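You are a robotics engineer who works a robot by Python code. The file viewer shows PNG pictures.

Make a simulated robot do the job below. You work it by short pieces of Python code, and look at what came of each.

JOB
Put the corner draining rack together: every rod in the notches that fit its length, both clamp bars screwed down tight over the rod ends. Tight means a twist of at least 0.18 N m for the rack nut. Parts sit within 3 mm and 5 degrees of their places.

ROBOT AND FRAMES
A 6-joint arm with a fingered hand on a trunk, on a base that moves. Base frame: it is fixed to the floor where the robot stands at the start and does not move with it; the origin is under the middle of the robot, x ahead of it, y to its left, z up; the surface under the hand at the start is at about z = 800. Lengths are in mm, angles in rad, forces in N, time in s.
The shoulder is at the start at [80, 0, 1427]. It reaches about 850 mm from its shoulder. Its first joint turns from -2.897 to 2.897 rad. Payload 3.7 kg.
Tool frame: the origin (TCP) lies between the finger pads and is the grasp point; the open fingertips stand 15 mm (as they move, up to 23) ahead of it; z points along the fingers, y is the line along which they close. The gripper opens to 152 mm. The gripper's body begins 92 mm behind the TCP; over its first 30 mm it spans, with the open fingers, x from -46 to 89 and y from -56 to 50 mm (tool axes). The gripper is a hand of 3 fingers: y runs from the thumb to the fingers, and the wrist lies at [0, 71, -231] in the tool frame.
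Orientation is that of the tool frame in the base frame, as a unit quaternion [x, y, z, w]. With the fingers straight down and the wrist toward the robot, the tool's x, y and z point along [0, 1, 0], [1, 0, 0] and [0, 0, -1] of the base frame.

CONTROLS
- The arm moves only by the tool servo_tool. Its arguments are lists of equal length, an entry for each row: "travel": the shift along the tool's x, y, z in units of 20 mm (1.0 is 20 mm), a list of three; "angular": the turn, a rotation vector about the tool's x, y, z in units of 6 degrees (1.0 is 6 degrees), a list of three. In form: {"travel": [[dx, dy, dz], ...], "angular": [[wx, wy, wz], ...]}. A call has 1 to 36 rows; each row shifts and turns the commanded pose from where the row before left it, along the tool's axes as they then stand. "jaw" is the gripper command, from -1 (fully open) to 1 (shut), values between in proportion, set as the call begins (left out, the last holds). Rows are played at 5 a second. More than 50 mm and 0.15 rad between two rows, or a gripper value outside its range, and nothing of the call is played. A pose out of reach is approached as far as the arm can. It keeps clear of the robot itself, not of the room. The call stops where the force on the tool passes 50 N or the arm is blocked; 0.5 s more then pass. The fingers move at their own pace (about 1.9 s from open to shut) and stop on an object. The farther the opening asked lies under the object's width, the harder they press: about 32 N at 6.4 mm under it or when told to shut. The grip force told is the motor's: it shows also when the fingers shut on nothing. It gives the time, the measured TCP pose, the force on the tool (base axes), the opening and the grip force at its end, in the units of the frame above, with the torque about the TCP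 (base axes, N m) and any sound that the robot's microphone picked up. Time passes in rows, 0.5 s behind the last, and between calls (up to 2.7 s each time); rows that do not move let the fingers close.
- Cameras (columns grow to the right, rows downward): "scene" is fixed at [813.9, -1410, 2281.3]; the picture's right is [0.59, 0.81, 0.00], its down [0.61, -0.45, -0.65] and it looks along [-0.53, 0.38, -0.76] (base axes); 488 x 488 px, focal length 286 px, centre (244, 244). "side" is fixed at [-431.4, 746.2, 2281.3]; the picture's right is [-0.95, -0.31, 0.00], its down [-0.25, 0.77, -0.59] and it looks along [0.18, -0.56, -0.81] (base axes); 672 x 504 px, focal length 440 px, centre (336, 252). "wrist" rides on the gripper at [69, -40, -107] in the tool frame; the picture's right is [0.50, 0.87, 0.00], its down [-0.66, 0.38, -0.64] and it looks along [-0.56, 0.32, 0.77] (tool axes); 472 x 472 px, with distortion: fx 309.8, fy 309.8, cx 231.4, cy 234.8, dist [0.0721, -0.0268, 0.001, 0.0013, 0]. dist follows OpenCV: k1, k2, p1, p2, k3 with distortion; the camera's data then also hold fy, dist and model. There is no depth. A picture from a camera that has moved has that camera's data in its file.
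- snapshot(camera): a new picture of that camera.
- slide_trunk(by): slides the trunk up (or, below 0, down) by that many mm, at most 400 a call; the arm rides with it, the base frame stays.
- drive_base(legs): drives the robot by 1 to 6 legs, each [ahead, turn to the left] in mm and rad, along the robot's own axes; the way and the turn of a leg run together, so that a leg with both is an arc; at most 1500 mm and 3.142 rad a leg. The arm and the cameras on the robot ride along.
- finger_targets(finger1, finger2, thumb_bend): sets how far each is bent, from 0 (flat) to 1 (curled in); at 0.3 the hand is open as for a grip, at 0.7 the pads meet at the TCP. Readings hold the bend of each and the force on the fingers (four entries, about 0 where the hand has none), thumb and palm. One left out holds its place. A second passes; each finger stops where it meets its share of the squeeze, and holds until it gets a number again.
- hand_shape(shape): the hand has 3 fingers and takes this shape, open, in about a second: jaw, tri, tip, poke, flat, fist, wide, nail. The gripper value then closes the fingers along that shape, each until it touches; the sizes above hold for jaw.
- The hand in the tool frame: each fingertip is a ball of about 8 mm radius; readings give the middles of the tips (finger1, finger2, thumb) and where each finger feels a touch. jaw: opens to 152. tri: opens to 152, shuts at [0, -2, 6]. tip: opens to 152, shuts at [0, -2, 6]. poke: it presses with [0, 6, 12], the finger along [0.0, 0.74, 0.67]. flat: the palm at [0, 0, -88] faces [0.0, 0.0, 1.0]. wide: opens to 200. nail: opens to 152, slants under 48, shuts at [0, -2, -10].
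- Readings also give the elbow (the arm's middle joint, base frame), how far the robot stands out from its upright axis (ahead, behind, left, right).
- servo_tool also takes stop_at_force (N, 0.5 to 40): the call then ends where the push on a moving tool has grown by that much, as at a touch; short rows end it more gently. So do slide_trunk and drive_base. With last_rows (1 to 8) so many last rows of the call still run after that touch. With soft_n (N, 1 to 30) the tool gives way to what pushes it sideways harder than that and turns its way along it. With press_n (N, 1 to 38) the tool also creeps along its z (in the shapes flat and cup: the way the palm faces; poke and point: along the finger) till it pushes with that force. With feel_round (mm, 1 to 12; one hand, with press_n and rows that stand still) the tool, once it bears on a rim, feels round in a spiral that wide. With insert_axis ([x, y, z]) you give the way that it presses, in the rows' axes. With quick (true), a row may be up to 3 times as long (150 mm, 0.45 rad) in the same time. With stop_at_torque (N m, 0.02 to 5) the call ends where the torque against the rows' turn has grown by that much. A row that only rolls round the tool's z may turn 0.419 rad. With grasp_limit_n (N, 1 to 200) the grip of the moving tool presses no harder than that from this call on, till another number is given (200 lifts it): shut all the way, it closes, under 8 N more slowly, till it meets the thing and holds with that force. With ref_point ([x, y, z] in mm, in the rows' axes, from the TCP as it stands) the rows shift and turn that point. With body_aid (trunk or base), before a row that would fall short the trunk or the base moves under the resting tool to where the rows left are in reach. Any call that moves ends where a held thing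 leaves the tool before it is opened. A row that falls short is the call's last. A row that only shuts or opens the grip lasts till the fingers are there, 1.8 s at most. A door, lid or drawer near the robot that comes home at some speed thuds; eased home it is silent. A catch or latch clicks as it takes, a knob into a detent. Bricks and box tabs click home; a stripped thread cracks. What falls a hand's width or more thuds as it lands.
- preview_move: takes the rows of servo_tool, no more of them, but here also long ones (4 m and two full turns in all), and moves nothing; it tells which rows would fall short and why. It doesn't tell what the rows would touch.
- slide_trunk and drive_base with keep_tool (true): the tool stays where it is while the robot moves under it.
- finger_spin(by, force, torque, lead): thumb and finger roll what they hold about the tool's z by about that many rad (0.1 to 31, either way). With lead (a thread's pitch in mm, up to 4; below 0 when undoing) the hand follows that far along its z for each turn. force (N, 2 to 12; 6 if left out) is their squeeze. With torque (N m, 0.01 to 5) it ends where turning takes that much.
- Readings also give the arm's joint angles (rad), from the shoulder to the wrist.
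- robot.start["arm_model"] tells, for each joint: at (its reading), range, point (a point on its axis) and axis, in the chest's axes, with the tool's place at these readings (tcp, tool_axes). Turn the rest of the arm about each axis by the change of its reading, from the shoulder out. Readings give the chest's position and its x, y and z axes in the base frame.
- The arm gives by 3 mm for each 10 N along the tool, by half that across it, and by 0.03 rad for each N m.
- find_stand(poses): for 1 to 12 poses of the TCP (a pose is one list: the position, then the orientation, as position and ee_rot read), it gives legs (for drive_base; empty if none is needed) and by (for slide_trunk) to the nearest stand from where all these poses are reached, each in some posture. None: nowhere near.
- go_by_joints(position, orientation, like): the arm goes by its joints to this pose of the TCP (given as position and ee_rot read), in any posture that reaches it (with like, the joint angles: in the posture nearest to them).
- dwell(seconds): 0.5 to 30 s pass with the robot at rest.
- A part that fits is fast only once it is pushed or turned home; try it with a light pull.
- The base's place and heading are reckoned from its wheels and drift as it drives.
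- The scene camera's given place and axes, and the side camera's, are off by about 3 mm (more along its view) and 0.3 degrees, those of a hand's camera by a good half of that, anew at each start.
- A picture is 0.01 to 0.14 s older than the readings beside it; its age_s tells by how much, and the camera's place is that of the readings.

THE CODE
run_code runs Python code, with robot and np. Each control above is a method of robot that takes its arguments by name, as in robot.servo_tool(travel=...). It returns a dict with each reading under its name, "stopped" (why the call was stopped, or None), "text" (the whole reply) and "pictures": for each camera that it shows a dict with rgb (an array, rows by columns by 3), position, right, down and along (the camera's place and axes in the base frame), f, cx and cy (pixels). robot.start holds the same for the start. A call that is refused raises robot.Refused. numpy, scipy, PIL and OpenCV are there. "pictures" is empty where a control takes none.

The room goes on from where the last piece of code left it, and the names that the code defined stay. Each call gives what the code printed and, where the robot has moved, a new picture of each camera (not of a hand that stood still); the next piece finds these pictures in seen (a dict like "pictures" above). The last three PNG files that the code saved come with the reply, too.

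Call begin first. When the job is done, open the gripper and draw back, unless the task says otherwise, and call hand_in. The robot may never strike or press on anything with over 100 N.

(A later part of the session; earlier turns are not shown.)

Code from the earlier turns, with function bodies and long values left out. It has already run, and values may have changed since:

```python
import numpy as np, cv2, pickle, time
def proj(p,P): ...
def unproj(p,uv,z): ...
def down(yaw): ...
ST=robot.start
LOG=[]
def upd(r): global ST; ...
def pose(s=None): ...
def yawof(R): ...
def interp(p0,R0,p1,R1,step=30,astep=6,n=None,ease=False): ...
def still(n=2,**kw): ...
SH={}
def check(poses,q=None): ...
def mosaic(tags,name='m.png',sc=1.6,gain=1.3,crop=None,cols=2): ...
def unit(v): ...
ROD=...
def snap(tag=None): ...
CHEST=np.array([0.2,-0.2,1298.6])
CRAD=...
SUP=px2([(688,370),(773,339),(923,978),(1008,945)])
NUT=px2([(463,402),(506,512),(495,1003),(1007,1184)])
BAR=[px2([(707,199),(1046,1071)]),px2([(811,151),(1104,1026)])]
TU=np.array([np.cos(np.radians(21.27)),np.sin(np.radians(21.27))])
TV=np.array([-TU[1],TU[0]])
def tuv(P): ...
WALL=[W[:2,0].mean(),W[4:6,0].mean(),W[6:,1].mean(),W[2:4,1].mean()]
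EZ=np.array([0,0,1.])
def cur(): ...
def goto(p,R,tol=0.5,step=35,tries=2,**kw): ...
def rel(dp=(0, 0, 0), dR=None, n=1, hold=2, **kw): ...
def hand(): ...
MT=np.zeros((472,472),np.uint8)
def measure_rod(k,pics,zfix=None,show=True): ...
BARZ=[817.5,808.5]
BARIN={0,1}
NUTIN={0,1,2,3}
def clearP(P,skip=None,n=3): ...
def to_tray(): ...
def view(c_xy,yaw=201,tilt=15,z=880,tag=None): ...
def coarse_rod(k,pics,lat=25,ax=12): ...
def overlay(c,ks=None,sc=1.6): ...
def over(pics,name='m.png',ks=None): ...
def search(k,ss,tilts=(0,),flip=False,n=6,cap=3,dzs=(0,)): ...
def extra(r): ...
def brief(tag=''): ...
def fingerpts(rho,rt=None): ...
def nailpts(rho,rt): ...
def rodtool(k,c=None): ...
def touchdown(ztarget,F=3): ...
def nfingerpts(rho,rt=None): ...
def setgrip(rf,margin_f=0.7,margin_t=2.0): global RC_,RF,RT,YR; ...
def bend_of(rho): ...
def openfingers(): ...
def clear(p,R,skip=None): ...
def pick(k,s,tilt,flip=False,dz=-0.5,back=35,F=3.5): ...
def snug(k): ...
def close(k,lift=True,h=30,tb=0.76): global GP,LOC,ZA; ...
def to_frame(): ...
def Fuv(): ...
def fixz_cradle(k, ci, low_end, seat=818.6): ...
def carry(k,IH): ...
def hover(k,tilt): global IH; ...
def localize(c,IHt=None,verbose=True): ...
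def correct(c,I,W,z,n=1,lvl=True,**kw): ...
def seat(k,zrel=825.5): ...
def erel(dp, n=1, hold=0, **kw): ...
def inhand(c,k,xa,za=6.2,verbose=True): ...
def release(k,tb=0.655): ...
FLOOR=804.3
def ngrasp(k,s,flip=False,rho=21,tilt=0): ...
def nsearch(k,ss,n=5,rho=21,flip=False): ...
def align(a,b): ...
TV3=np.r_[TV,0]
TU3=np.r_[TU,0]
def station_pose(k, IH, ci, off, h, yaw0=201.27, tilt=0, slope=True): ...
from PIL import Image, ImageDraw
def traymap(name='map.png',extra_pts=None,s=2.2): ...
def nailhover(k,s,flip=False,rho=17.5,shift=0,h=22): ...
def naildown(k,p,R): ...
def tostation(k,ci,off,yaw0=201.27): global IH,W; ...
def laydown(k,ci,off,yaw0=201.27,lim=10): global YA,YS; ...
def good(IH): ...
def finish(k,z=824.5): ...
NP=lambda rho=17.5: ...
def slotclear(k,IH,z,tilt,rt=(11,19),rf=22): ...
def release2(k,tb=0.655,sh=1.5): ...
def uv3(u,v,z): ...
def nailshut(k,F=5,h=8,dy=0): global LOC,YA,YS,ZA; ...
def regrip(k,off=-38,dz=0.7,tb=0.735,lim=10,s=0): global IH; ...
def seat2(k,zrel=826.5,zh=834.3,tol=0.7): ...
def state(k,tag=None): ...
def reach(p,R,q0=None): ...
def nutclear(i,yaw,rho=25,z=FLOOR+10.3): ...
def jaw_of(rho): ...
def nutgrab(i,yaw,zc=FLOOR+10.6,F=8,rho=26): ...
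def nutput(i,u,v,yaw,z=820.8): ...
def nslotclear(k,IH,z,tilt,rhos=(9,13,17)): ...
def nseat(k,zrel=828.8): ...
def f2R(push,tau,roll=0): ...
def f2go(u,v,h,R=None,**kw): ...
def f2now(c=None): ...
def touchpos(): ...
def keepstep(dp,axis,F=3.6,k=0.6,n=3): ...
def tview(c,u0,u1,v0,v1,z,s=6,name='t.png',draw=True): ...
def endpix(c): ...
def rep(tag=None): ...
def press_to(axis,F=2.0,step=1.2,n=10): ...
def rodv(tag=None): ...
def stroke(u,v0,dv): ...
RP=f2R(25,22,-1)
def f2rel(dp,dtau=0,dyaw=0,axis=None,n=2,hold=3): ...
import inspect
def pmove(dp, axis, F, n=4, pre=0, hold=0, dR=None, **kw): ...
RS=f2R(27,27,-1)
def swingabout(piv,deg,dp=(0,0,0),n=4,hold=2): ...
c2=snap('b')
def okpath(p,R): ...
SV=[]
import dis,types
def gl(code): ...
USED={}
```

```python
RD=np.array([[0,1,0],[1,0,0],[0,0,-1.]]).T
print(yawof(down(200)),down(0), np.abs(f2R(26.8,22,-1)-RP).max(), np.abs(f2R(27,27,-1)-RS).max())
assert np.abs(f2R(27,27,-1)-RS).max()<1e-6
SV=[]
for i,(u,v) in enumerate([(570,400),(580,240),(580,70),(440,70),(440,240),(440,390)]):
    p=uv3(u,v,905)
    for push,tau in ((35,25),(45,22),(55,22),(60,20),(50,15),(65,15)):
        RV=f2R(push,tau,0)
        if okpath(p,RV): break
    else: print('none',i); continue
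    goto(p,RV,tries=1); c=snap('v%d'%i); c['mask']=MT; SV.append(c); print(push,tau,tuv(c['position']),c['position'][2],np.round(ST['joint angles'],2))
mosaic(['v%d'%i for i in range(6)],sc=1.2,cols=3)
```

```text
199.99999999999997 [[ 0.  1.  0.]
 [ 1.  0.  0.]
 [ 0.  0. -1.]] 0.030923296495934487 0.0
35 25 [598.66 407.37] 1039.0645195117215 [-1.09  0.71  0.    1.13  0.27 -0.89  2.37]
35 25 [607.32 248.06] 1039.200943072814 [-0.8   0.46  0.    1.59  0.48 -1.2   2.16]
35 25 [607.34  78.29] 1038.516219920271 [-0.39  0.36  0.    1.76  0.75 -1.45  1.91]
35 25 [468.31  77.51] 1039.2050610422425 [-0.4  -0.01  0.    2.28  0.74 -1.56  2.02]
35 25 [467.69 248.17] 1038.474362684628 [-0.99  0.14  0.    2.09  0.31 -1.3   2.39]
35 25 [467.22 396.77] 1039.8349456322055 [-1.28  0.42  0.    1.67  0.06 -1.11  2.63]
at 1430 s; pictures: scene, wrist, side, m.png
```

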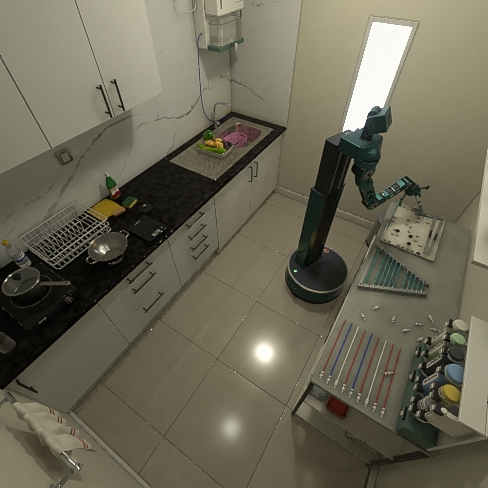

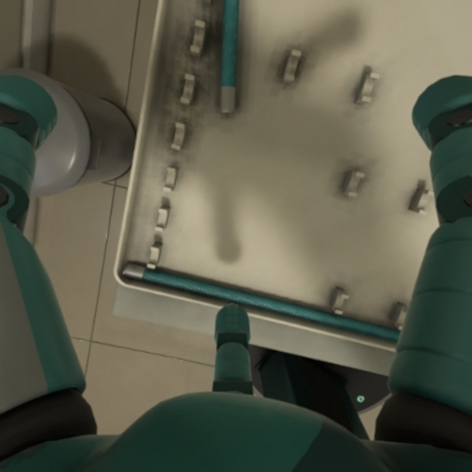

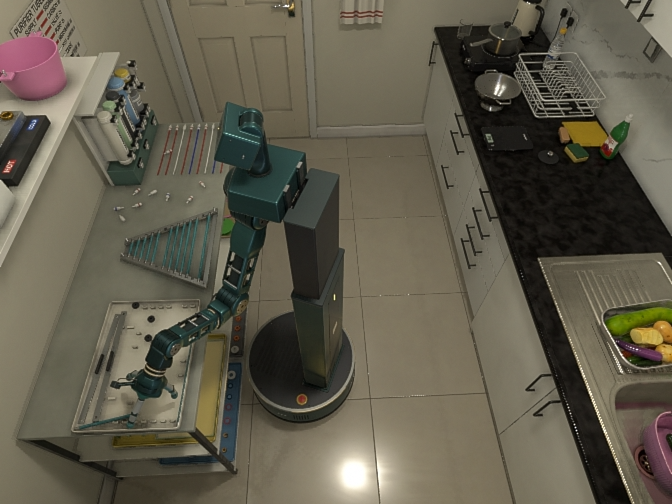

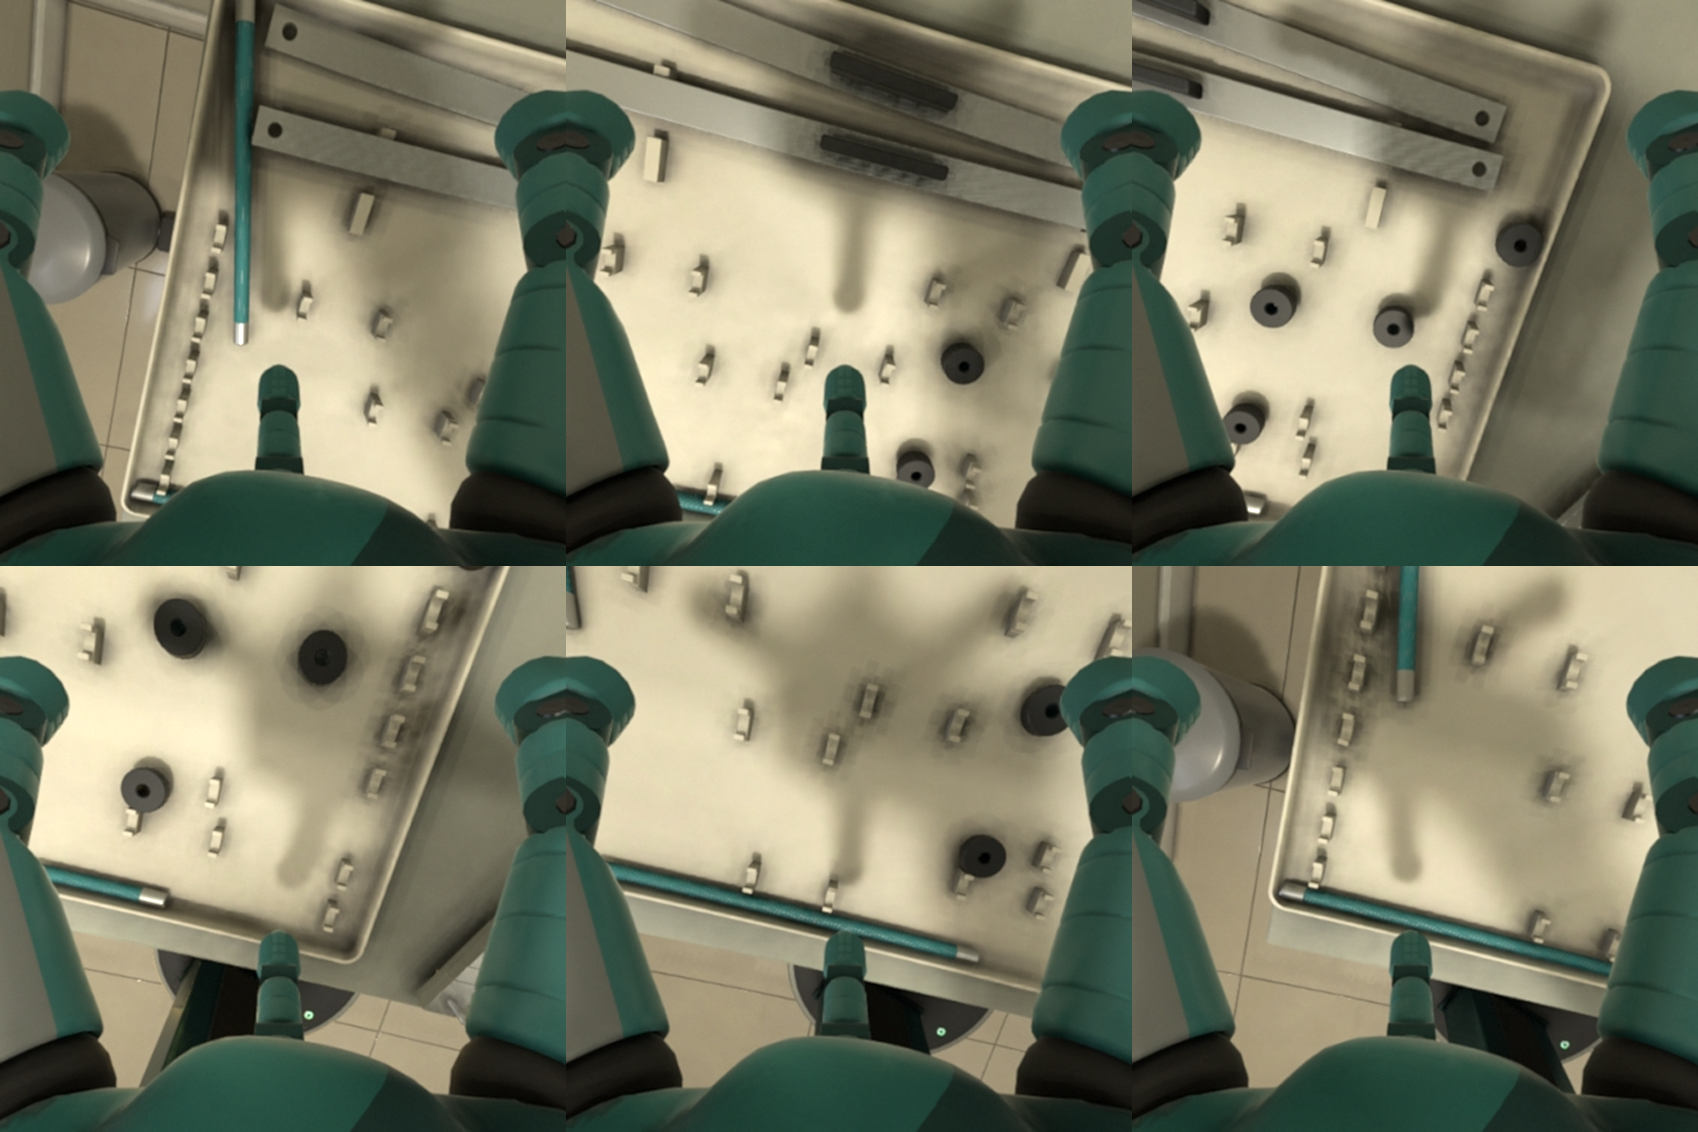

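```python
def tplan(c,u0,u1,v0,v1,z,s=3,gain=1.3,marks=True):
    # plan view: +u up, +v to the left
    us=u1-(np.arange(int((u1-u0)*s))+.5)/s; vs=v1-(np.arange(int((v1-v0)*s))+.5)/s
    V,U=np.meshgrid(vs,us); P=U[...,None]*TU3+V[...,None]*TV3+EZ*z
    uv=np.nan_to_num(proj(c,P),nan=-10).astype(np.float32)
    im=Image.fromarray(np.clip(cv2.remap(c['rgb'],uv[...,0],uv[...,1],cv2.INTER_CUBIC)*gain,0,255).astype(np.uint8)); d=ImageDraw.Draw(im)
    g=lambda u,v:((v1-v)*s,(u1-u)*s)
    for u in range(int(np.ceil(u0/10)*10),int(u1),10): d.line([g(u,v1),g(u,v1-(3 if u%50 else 6))],fill='blue'); 
    for u in range(int(np.ceil(u0/50)*50),int(u1),50): d.text(g(u+2,v1-7),str(u),fill='blue')
    for v in range(int(np.ceil(v0/10)*10),int(v1),10): d.line([g(u1,v),g(u1-(3 if v%50 else 6),v)],fill='blue')
    for v in range(int(np.ceil(v0/50)*50),int(v1),50): d.text(g(u1-7,v+3),str(v),fill='blue')
    if marks:
        for u,v in tuv(CRAD): d.rectangle([g(u+9,v+3),g(u-9,v-3)],outline='red')
        d.rectangle([g(WALL[1],WALL[3]),g(WALL[0],WALL[2])],outline='red')
        for i in NUTIN: u,v=tuv(NUT[i]); d.ellipse([g(u+13,v+13),g(u-13,v-13)],outline='red')
        for i in BARIN:
            for u,v in tuv(BAR[i]): d.ellipse([g(u+4,v+4),g(u-4,v-4)],outline='red')
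    return np.array(im)
print(WALL,tuv(CRAD).round(1).tolist(),tuv(SUP),{i:tuv(NUT[i]) for i in NUTIN},[tuv(b) for b in (BAR[0],BAR[1])],BARZ)
Image.fromarray(np.hstack([tplan(SH['v5'],330,560,270,470,818.5,4),tplan(SH['v3'],330,560,-30,190,818.5,4)])).save('a.png')
Image.fromarray(np.hstack([tplan(SH['v0'],480,700,270,470,818,4),tplan(SH['v2'],480,700,-30,190,818,4)])).save('b.png')
```

```text
[np.float64(343.01327070366847), np.float64(682.2653756235779), np.float64(-12.903846767516068), np.float64(458.60758198746885)] [[368.1, 433.4], [398.6, 433.5], [428.6, 432.2], [458.7, 432.4], [488.9, 432.7], [518.7, 433.2], [548.7, 433.1], [518.4, 370.6], [518.3, 318.7], [459.1, 304.4], [458.8, 251.7], [369.0, 282.4], [368.9, 230.5], [488.6, 238.0], [488.6, 186.0], [549.5, 172.6], [549.3, 120.3], [397.9, 150.5], [399.1, 98.5], [429.1, 107.0], [368.4, 15.2], [398.4, 15.1], [458.8, 14.8], [488.8, 14.7], [519.0, 15.0], [548.8, 15.4]] [[583.65 354.2 ]
 [619.83 353.42]
 [583.02  93.47]
 [619.49  93.43]] {0: array([507.62, 139.85]), 1: array([514.25,  64.64]), 2: array([419.86, 146.25]), 3: array([584.44,   4.49])} [array([[615.54, 415.19],
       [615.38,  40.95]]), array([[661.28, 417.99],
       [643.52,  49.31]])] [817.5, 808.5]
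at 1430 s; pictures: a.png, b.png
```

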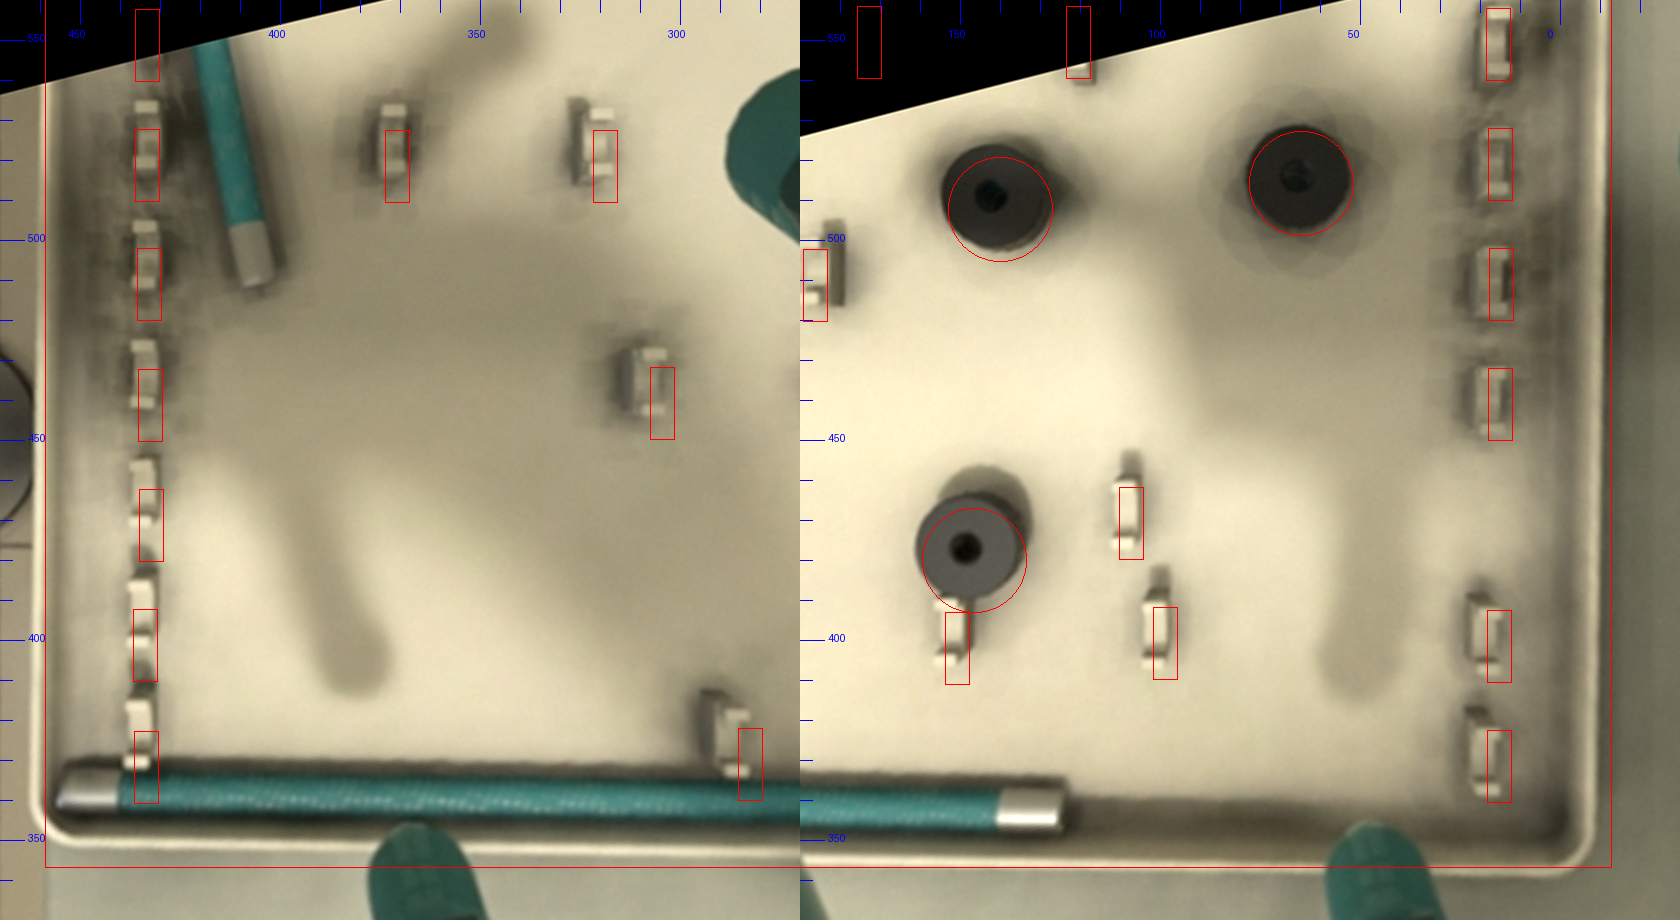

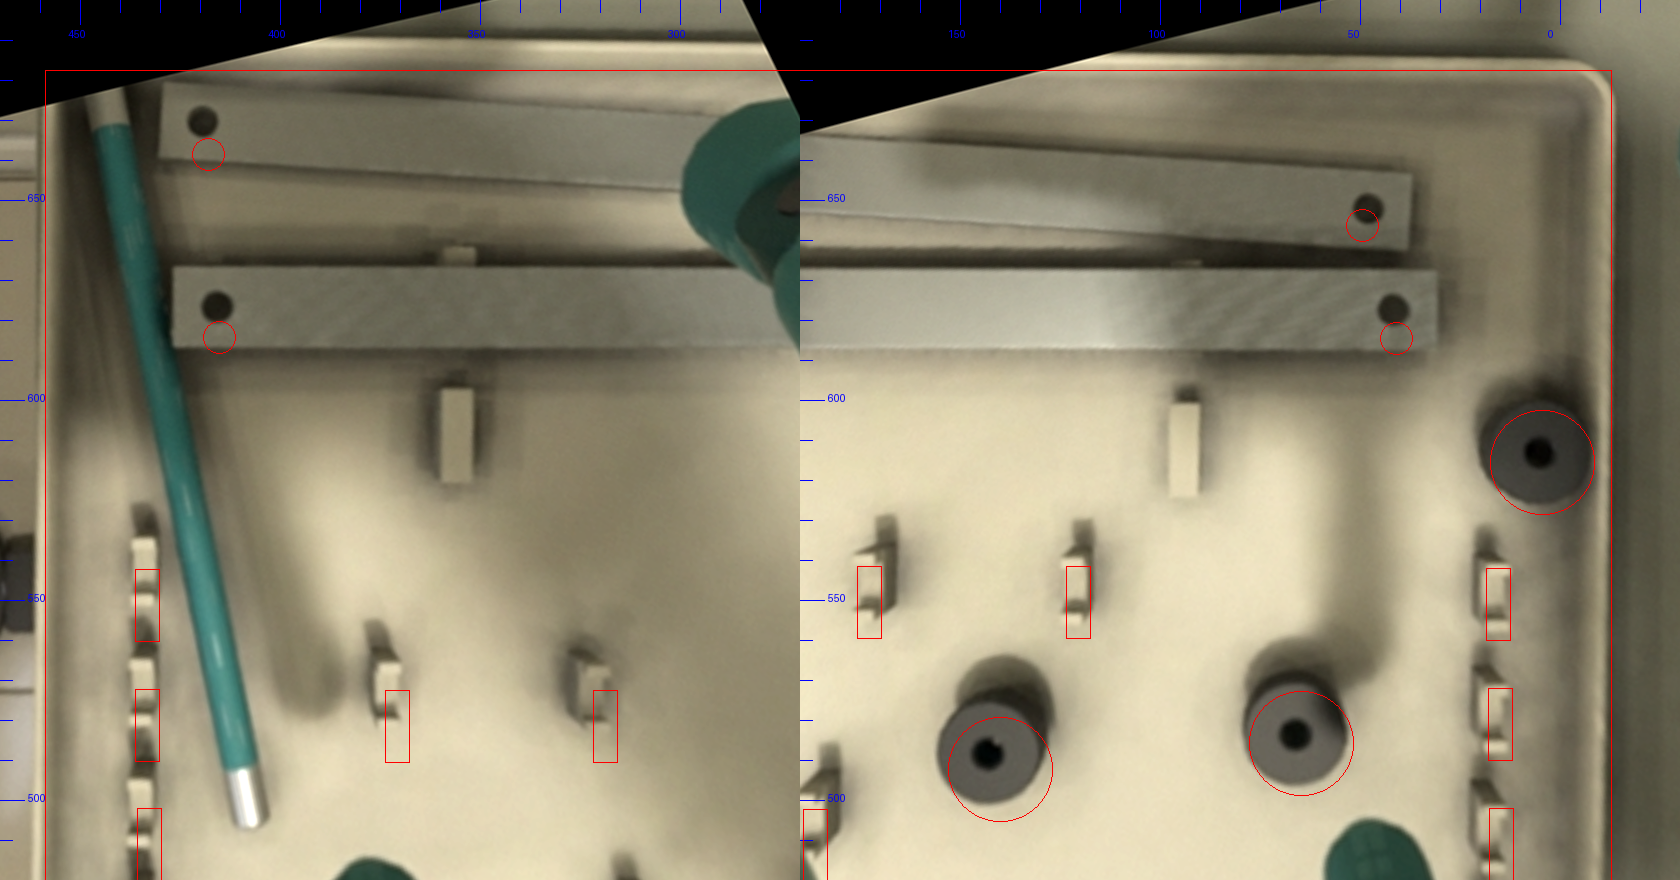

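```python
def shiftuv(P):
    q=tuv(P); u,v=q[...,0],q[...,1]; u2=u+0.8+0.0157*v; v2=v+1.2-0.0157*(u-480)
    return u2[...,None]*TU+v2[...,None]*TV
print(type(CRAD),np.shape(CRAD),np.shape(SUP),type(NUT),type(BAR),np.shape(BAR[0]),BARIN)
CRAD=shiftuv(np.array(CRAD)); SUP=shiftuv(np.array(SUP))
for i,(u,v) in enumerate([(511,142.6),(516,66),(423,148.4),(586.7,5.3)]): NUT[i]=uv3(u,v,0)[:2]
c=SH['v0']; P1=unproj(c,proj(c,uv3(669.7,419.3,818)),808.5); c=SH['v2']; P2=unproj(c,proj(c,uv3(647.8,48,818)),808.5)
BAR[0]=np.array([uv3(623.3,416,0)[:2],uv3(622.7,41.6,0)[:2]]); BAR[1]=np.array([P1[:2],P2[:2]]); print(tuv(BAR[1]),np.linalg.norm(P1-P2))
WALL[0]=347; WALL[1]=686; WALL[2]=-11; WALL[3]=459.5
ROD[1]=np.array([uv3(356,138,FLOOR+5),uv3(359,438,FLOOR+5)]) if tuv(ROD[1])[0,1]<tuv(ROD[1])[1,1] else np.array([uv3(359,438,FLOOR+5),uv3(356,138,FLOOR+5)])
measure_rod(1,[SH['v3'],SH['v4'],SH['v5']]); measure_rod(7,[SH['v0'],SH['v5']])
upd(robot.finger_targets(finger1=0.3,finger2=0.63,thumb_bend=0.3))
RQ=f2R(33,20,0)
f2go(497,420.3,40,RQ); rep('a'); f2go(497,420.3,20,RQ,step=8); rep('b'); f2go(497,420.3,9.5,RQ,step=2,stop_at_force=2.5); rep('c')
for i in range(3): f2rel(-TV3*4+TU3*0.8); rep('d')
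mosaic(['a','b','c','d'],sc=1.3)
```

```text
<class 'numpy.ndarray'> (26, 2) (4, 2) <class 'numpy.ndarray'> <class 'list'> (2, 2) {0, 1}
[[672.75 419.81]
 [649.54  46.69]] 373.8388614336143
rod 1 moved [-2.55  2.58 -0.01 -4.76  3.01 -0.03] uv [357.56 441.33 352.65 142.53] n [(0, []), (13, [1]), (14, [0])] rms 0.10
rod 7 moved [ 0.03 -0.46 -0.02 -0.3   1.43  0.04] uv [505.23 408.87 669.4  443.83] n [(9, [1]), (5, [0])] rms 0.21
[497.6 420.9  40.5] [ 0.  -0.4  0.3] 0.0 rod px 251.0 146.6 finger 228.4  rod end if on floor [543.7 420.4]
[495.8 421.2  19.2] [-0.1  0.2  0. ] 0.1 rod px 252.2 148.0 finger 228.0  rod end if on floor [542.8 421.7]
[496.  420.9   9. ] [ 0.   0.  -0.2] 0.0 rod px 252.7 148.8 finger 227.6  rod end if on floor [543.5 421.9]
[496.7 417.7   9.6] [-0.3 -0.1  0.1] 0.1 rod px 251.3 149.3 finger 227.1  rod end if on floor [543.8 419.2]
[497.9 412.6   9.5] [ 0.2 -0.1  0. ] 0.2 rod px 250.5 161.3 finger 227.3  rod end if on floor [539.8 413.2]
[499.6 408.2   8.7] [-0.2  0.2  0.4] 0.0 rod px 249.1 158.7 finger 227.5  rod end if on floor [542.6 409.9]
at 1442 s; pictures: scene, wrist, side, m.png
```

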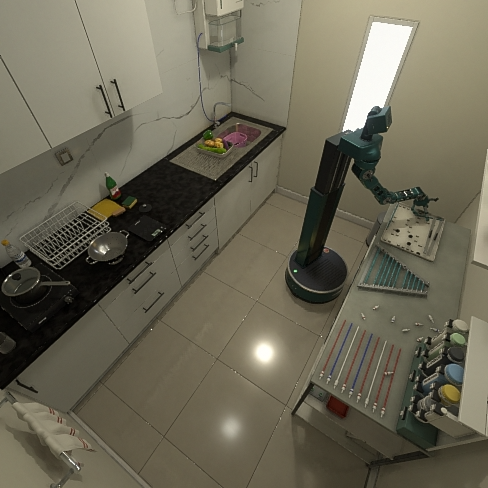

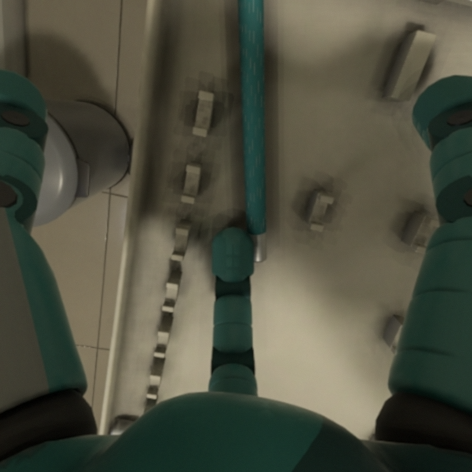

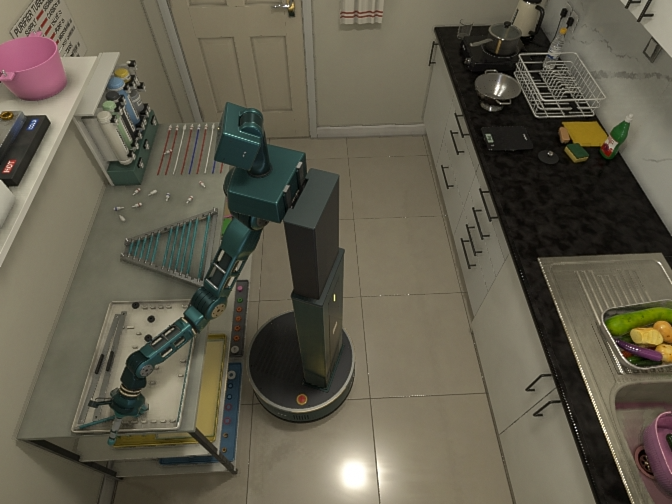

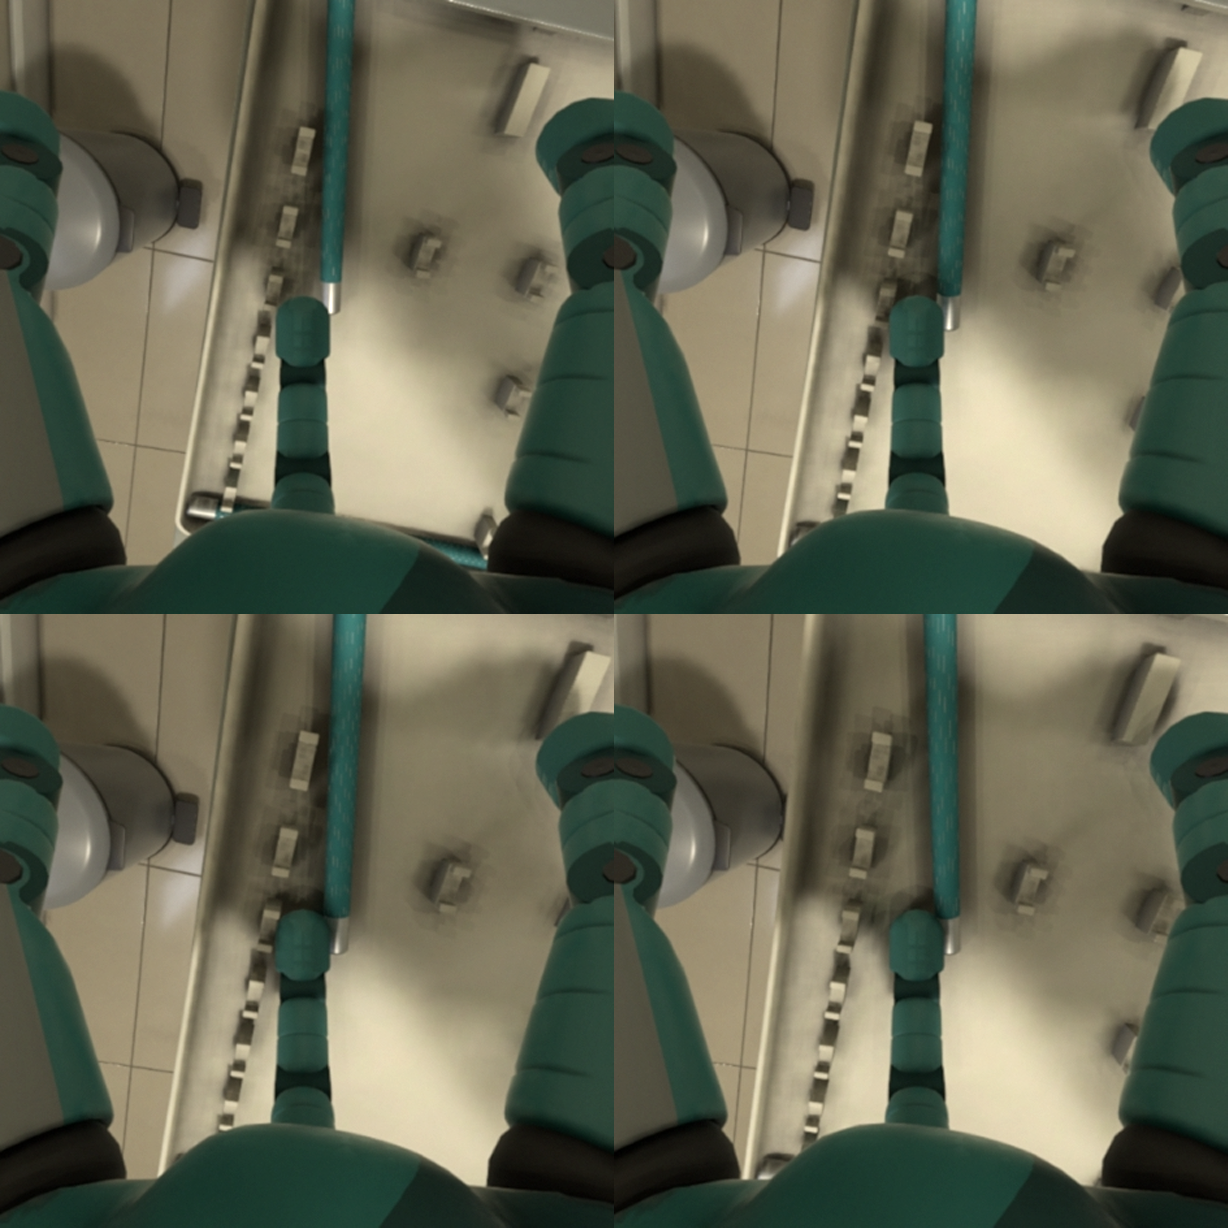

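```python
f2rel(TV3*2,hold=0); erel((0,0,35),n=2,hold=1); c1=snap('a'); c1['mask']=MT
A=uv3(493,394.5,FLOOR+5); e=unit(uv3(686,449,FLOOR+5)-A); ROD[7]=np.array([A+16*e,A+184*e]); measure_rod(7,[c1])
```

```text
rod 7 moved [ 0.52  0.03  0.    1.24 -2.44  0.  ] uv [508.9  398.68 670.34 441.78] n [(8, [])] rms 0.03
at 1443 s; pictures: scene, wrist, side
```

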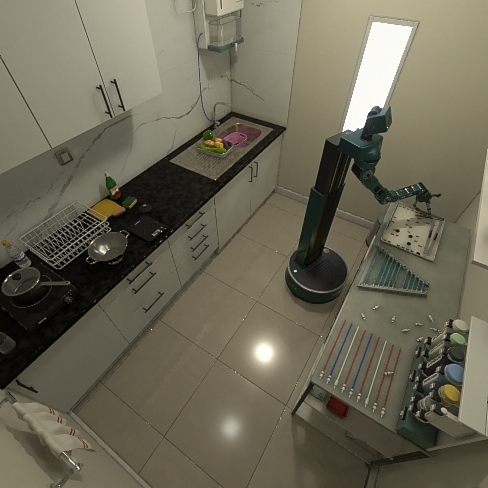

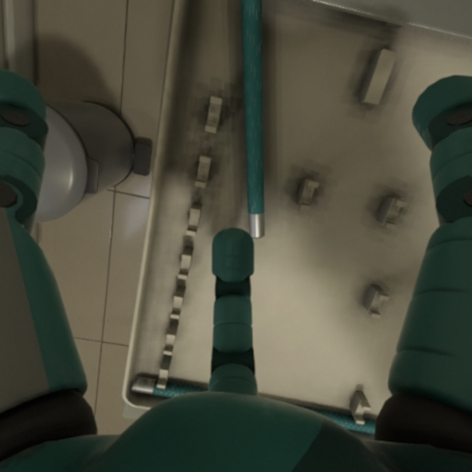

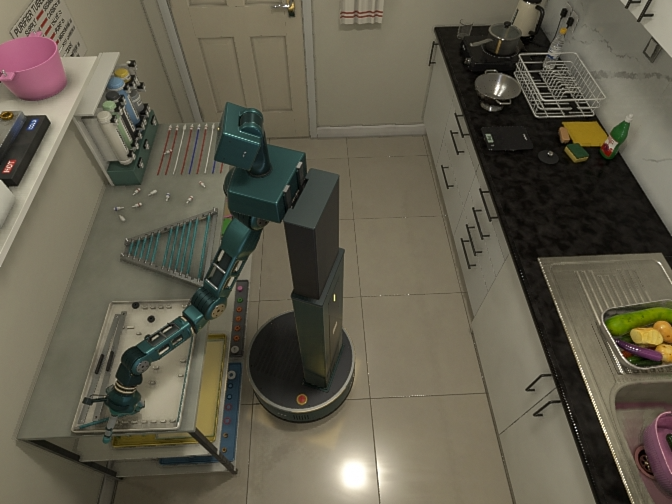

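```python
A,B=ROD[7]; e=unit(B-A)
def tippose(s,rho=20,y0=-5,h=9.0):
    A,B=ROD[7]; x=unit((B-A)*[1,1,0]); z=np.array([0,0,-1.]); R=np.c_[x,np.cross(z,x),z]; c=A+x*s; c[2]=FLOOR+h; return c-R@[0,y0,6],R
for s in (0,3,6,10):
    p,R=tippose(s); print(s,yawof(R),clearP(fingerpts(20)@R.T+p,7),reach(p,R))
p,R=tippose(4)
goto(p+[0,0,45],R,tries=1); upd(robot.hand_shape(shape='tip')); still(6,jaw=jaw_of(20),grasp_limit_n=5); hand(); c1=snap('a'); c1['mask']=MT
goto(p+[0,0,16],R,step=12); c2=snap('b'); c2['mask']=MT; measure_rod(7,[c1,c2]); print(rodtool(7,c2)); over([c1,c2])
```

```text
0 306.2167219618349 [(-0.9, 'cr4'), (5.3, 'cr7'), (9.3, 'cr5')] (13.9, array([-1.04,  1.05,  0.  ,  0.24,  0.74, -1.05,  1.67]))
3 306.2167219618349 [(-1.4, 'cr4'), (6.3, 'cr5'), (6.8, 'cr7')] (15.7, array([-1.04,  1.05,  0.  ,  0.24,  0.74, -1.05,  1.67]))
6 306.2167219618349 [(-1.6, 'cr4'), (3.5, 'cr5'), (8.3, 'cr7')] (17.4, array([-1.03,  1.05,  0.  ,  0.24,  0.74, -1.04,  1.67]))
10 306.2167219618349 [(-0.2, 'cr5'), (0.2, 'cr4'), (6.1, 'cr7')] (19.8, array([-1.03,  1.05,  0.  ,  0.24,  0.74, -1.04,  1.66]))
Traceback (most recent call last):
  File "code194", line 7, in <module>
    goto(p+[0,0,45],R,tries=1); upd(robot.hand_shape(shape='tip')); still(6,jaw=jaw_of(20),grasp_limit_n=5); hand(); c1=snap('a'); c1['mask']=MT
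    ~~~~^^^^^^^^^^^^^^^^^^^^^^
  File "code28", line 20, in goto
    if w>1.0 or dq>0.6: raise Exception('path bad %s %s %s'%(w,dq,q))
                        ^^^^^^^^^^^^^^^^^^^^^^^^^^^^^^^^^^^^^^^^^^^^^
Exception: path bad 4.783254095101905 0.32831119923878926 [-1.03  1.13  0.    0.24  0.71 -1.14  1.74]
at 1443 s; pictures: none, as the robot has not moved
```

```python
print(CHEST,[np.round(np.array(l),1) if False else None for l in []], type(LOG), len(LOG))
erel((0,0,90),n=3,hold=1)
r=upd(robot.slide_trunk(by=-70)); brief(); 
ch=[]
for i in range(8):
    rel((0,0,2*(-1)**i),hold=1); ch.append(ST['chest position'])
print(np.mean(ch,0),np.std(ch,0),ST['trunk travel left (down, up)'],ST['elbow'])
```

```text
[   0.2   -0.2 1298.6] [] <class 'list'> 1012
 t1446 p [331.6 573.5 880.8] yaw 274.4 tilt 19.7 F [0.3, 0.0, 0.8] T [0.01, -0.02, -0.02] gap 134.3 gf 0.1 q [-1.18  0.72  0.    1.33  0.15 -1.16  2.59] 
[  -0.21   -0.29 1228.8 ] [0.03 0.03 0.  ] [-589.0, 251.0] [176.8, 232.3, 996.4]
at 1450 s; pictures: scene, wrist, side
```

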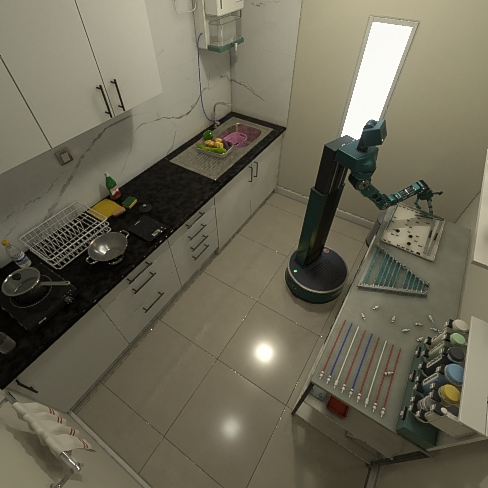

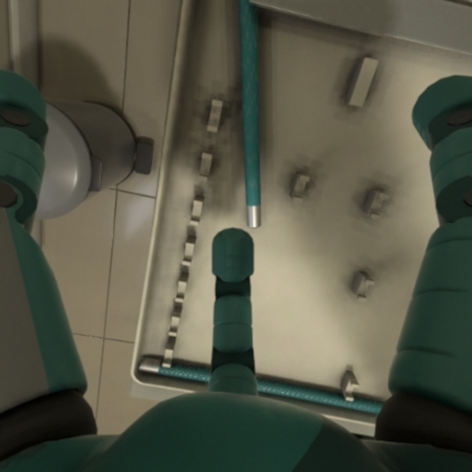

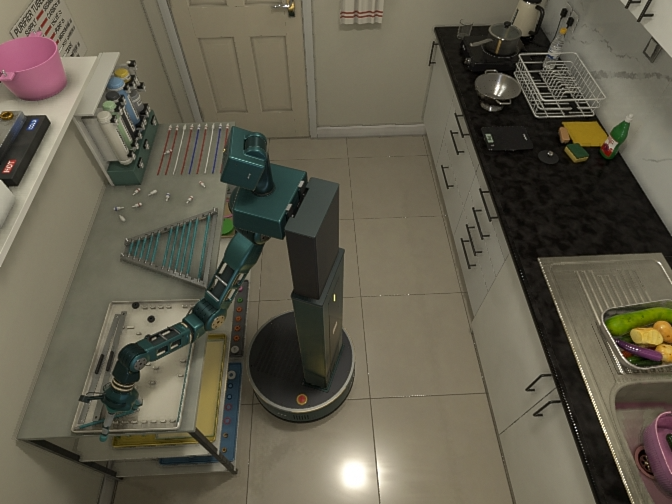

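```python
CHEST=np.array([0.2,-0.2,1228.6])
p,R=tippose(0,y0=-6.3); print(clearP(fingerpts(20)@R.T+p,7),reach(p,R))
goto(p+[0,0,45],R,tries=1); upd(robot.hand_shape(shape='tip')); still(6,jaw=jaw_of(20),grasp_limit_n=5); hand(); c1=snap('a'); c1['mask']=MT
goto(p+[0,0,16],R,step=12); c2=snap('b'); c2['mask']=MT; measure_rod(7,[c1,c2]); print(rodtool(7,c2)); over([c1,c2]); print(ST['elbow'])
```

```text
[(0.1, 'cr4'), (4.2, 'cr7'), (9.5, 'cr5')] (0.0, array([-1.03,  1.07,  0.  ,  0.47,  0.66, -1.29,  1.86]))
   tips [[17.7, 10.5, 5.8], [-17.2, 10.3, 7.2], [-0.6, -20.5, 6.0]] ff [0.0, 0.0, 0.0, 0.0, 0.1, 0.0] gap 24.0 gf 0.0 meanF [0.27, -0.09, 0.06]
rod 7 moved [-0.09  0.12  0.   -0.1   0.13  0.  ] uv [508.86 398.83 670.3  441.94] n [(8, []), (7, [])] rms 0.06
[  0.7   -6.13  25.96 167.8   -5.53  26.44]
[238.4, 268.0, 1082.6]
at 1458 s; pictures: scene, wrist, side, m.png
```

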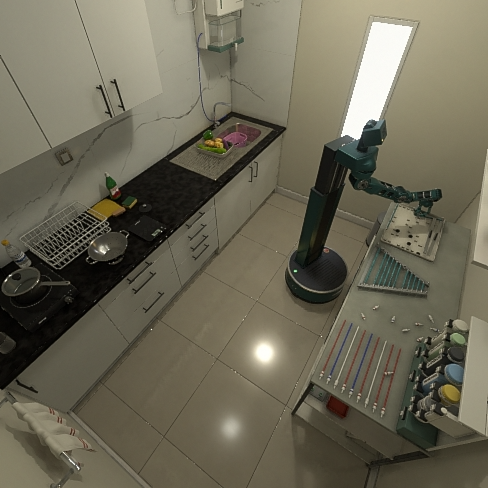

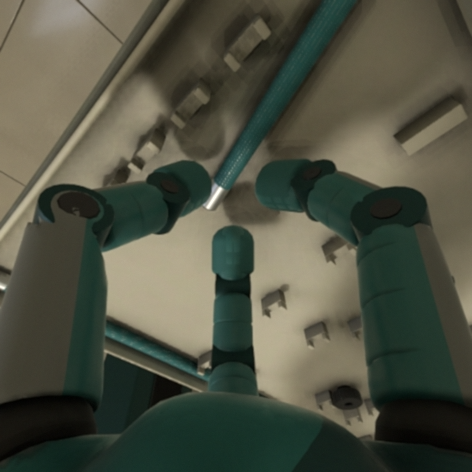

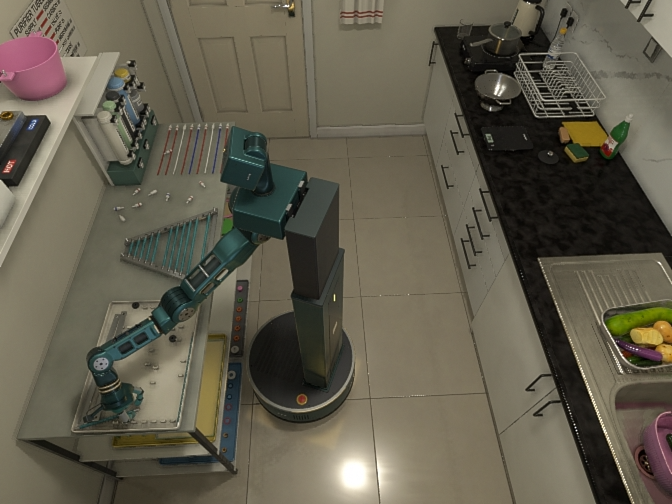

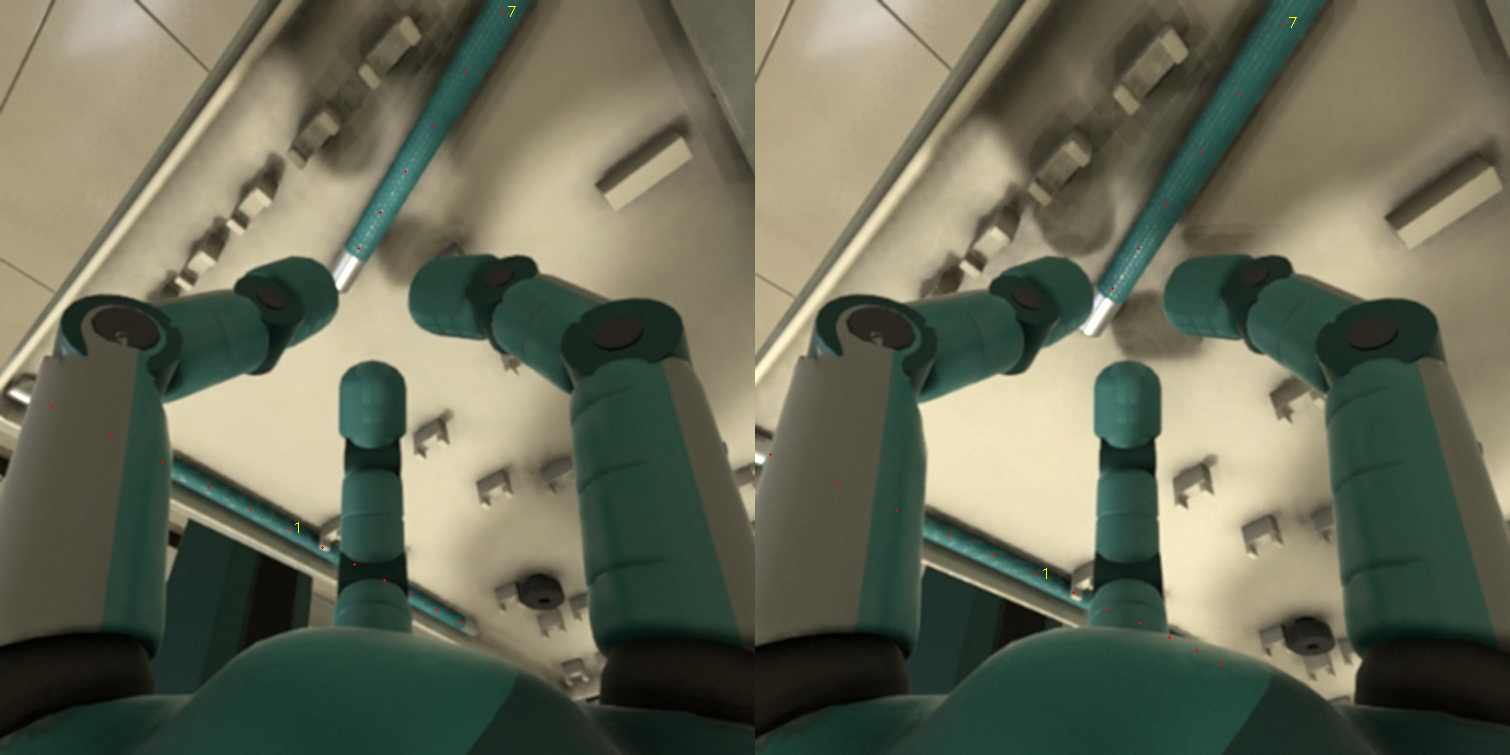

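```python
p,R=tippose(1,y0=-6.0); goto(p+[0,0,6],R,step=5); goto(p,R,step=2,tries=1,stop_at_force=3); brief(); hand(); snap('a')
r=still(8,jaw=1,grasp_limit_n=5); extra(r); hand(); c=snap('b'); print(rodtool(7,c))
rel(-R[:,0]*15,n=4,hold=2); hand(); snap('c'); mosaic(['a','b','c'],sc=1.2,cols=3)
```

```text
t1461 p [334.9 552.4 820. ] yaw 306.5 tilt 0.1 F [-0.3, 0.5, 1.2] T [0.02, 0.04, -0.01] gap 24.0 gf 0.0 q [-1.03  1.07  0.    0.45  0.67 -1.28  1.85] 
   tips [[17.7, 10.5, 5.8], [-17.2, 10.3, 7.2], [-0.6, -20.5, 6.0]] ff [0.0, 0.2, 0.0, 0.0, 1.7, 0.1] gap 24.0 gf 0.0 meanF [-0.56, 0.42, 0.52]
  >> touch: [-, [-2.3, 1.8, 6.4], [0.0, -11.3, 9.9]]
  >> touch: [-, [-2.3, 1.8, 6.4], [0.0, -11.3, 9.9]]
   tips [[7.7, 3.4, 5.3], [-7.0, 4.0, 5.8], [-0.6, -15.7, 7.1]] ff [0.1, 5.9, 0.0, 0.0, 6.5, 0.0] gap 7.4 gf 5.0 meanF [-0.05, -0.29, 2.91]
[ -1.4   -6.57  11.34 165.7   -5.95  11.56]
  >> touch: [-, -, [-0.1, -9.3, 8.6]]
   tips [[7.7, 3.4, 5.3], [-6.2, 4.0, 4.6], [-0.6, -15.7, 7.1]] ff [0.0, 0.0, 0.1, 0.0, 5.8, 0.0] gap 7.4 gf 5.0 meanF [0.61, 0.09, 2.96]
at 1464 s; pictures: scene, wrist, side, m.png
```

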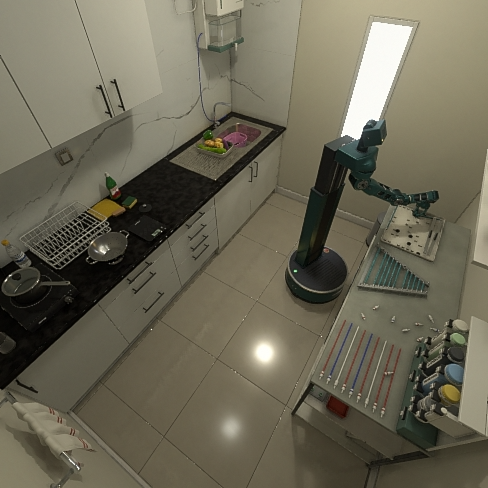

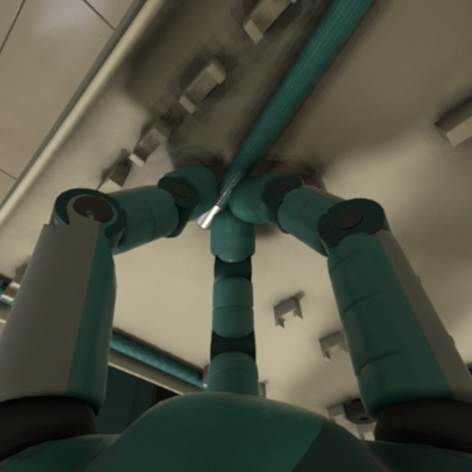

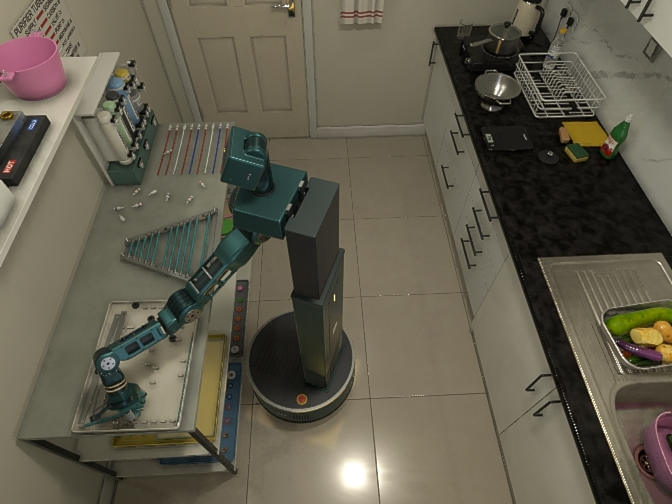

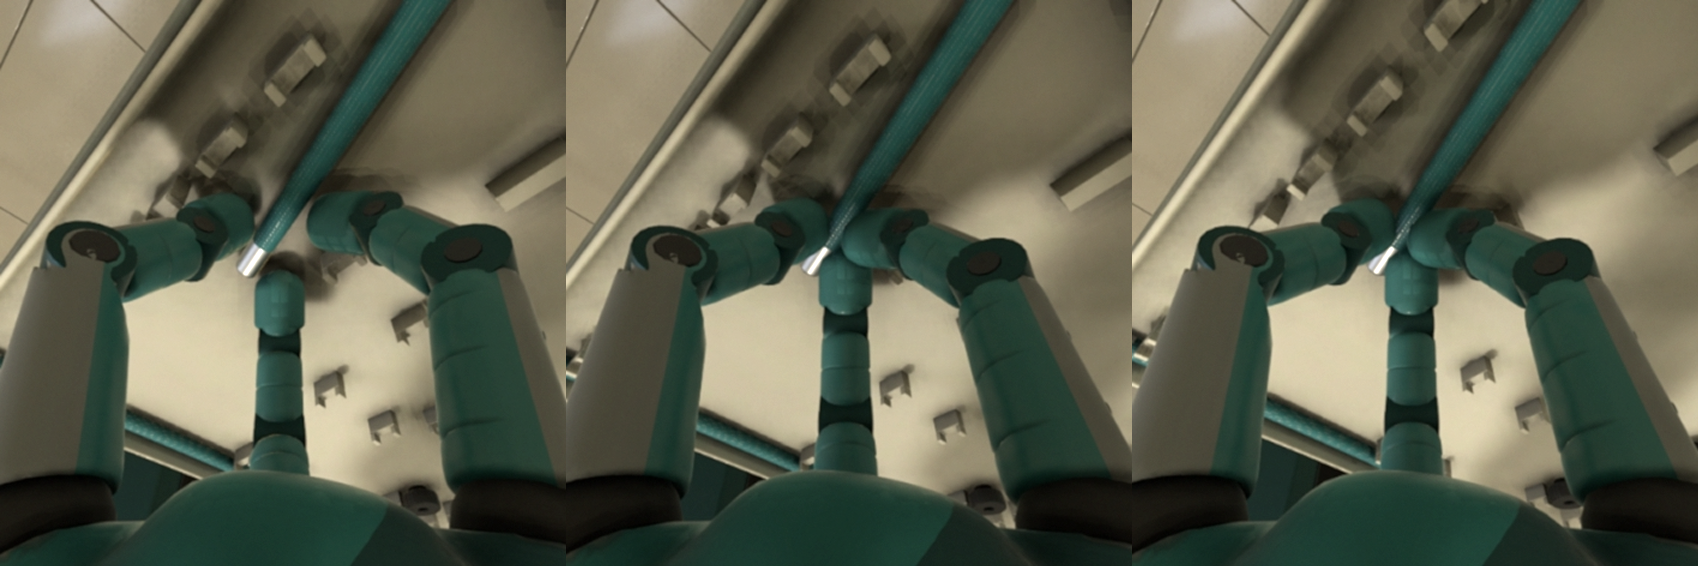

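```python
p,R=pose(); rel(-R[:,0]*62,n=14,hold=2); hand(); snap('a'); p,R=pose(); print(tuv(p))
tg=uv3(392,355,p[2])-R[:,1]*(-6); rel(tg-p,n=14,hold=2); hand(); c=snap('b'); print(tuv(pose()[0]))
still(6,jaw=jaw_of(21)); hand(); erel((0,0,40),n=4,hold=1); c1=snap('c'); c1['mask']=MT
p,R=c['pose']; ROD[7]=np.array([p+R@[-1.4,-6.3,11.3],p+R@[165.7,-6,11.5]]); ROD[7][:,2]=FLOOR+5; measure_rod(7,[c1]); over([c,c1])
```

```text
>> touch: [-, -, [0.4, -10.3, 9.3]]
   tips [[7.7, 3.4, 5.3], [-6.2, 4.0, 4.6], [-0.6, -15.7, 7.1]] ff [0.0, 0.1, 0.0, 0.0, 5.6, 0.1] gap 7.4 gf 5.2 meanF [0.62, 0.17, 3.03]
[438.6  371.93]
  >> touch: [-, -, [0.0, -9.9, 8.5]]
   tips [[5.0, 4.4, 5.3], [-6.2, 4.0, 4.6], [0.1, -16.3, 6.0]] ff [0.0, 0.0, 0.0, 0.1, 5.3, 0.1] gap 7.2 gf 4.8 meanF [0.41, 0.75, 2.74]
[393.93 350.9 ]
  >> touch: [[16.7, 11.2, 16.8], -, -]
   tips [[18.1, 11.7, 6.0], [-19.1, 10.8, 6.6], [0.4, -21.1, 5.9]] ff [0.6, 0.2, 0.0, 0.0, 0.0, 0.0] gap 26.0 gf 0.0 meanF [0.39, 0.03, 1.2]
rod 7 moved [ 0.22 -0.3   0.    0.08 -0.11  0.  ] uv [390.95 356.7  552.28 400.21] n [(8, [])] rms 0.03
at 1474 s; pictures: scene, wrist, side, m.png
```

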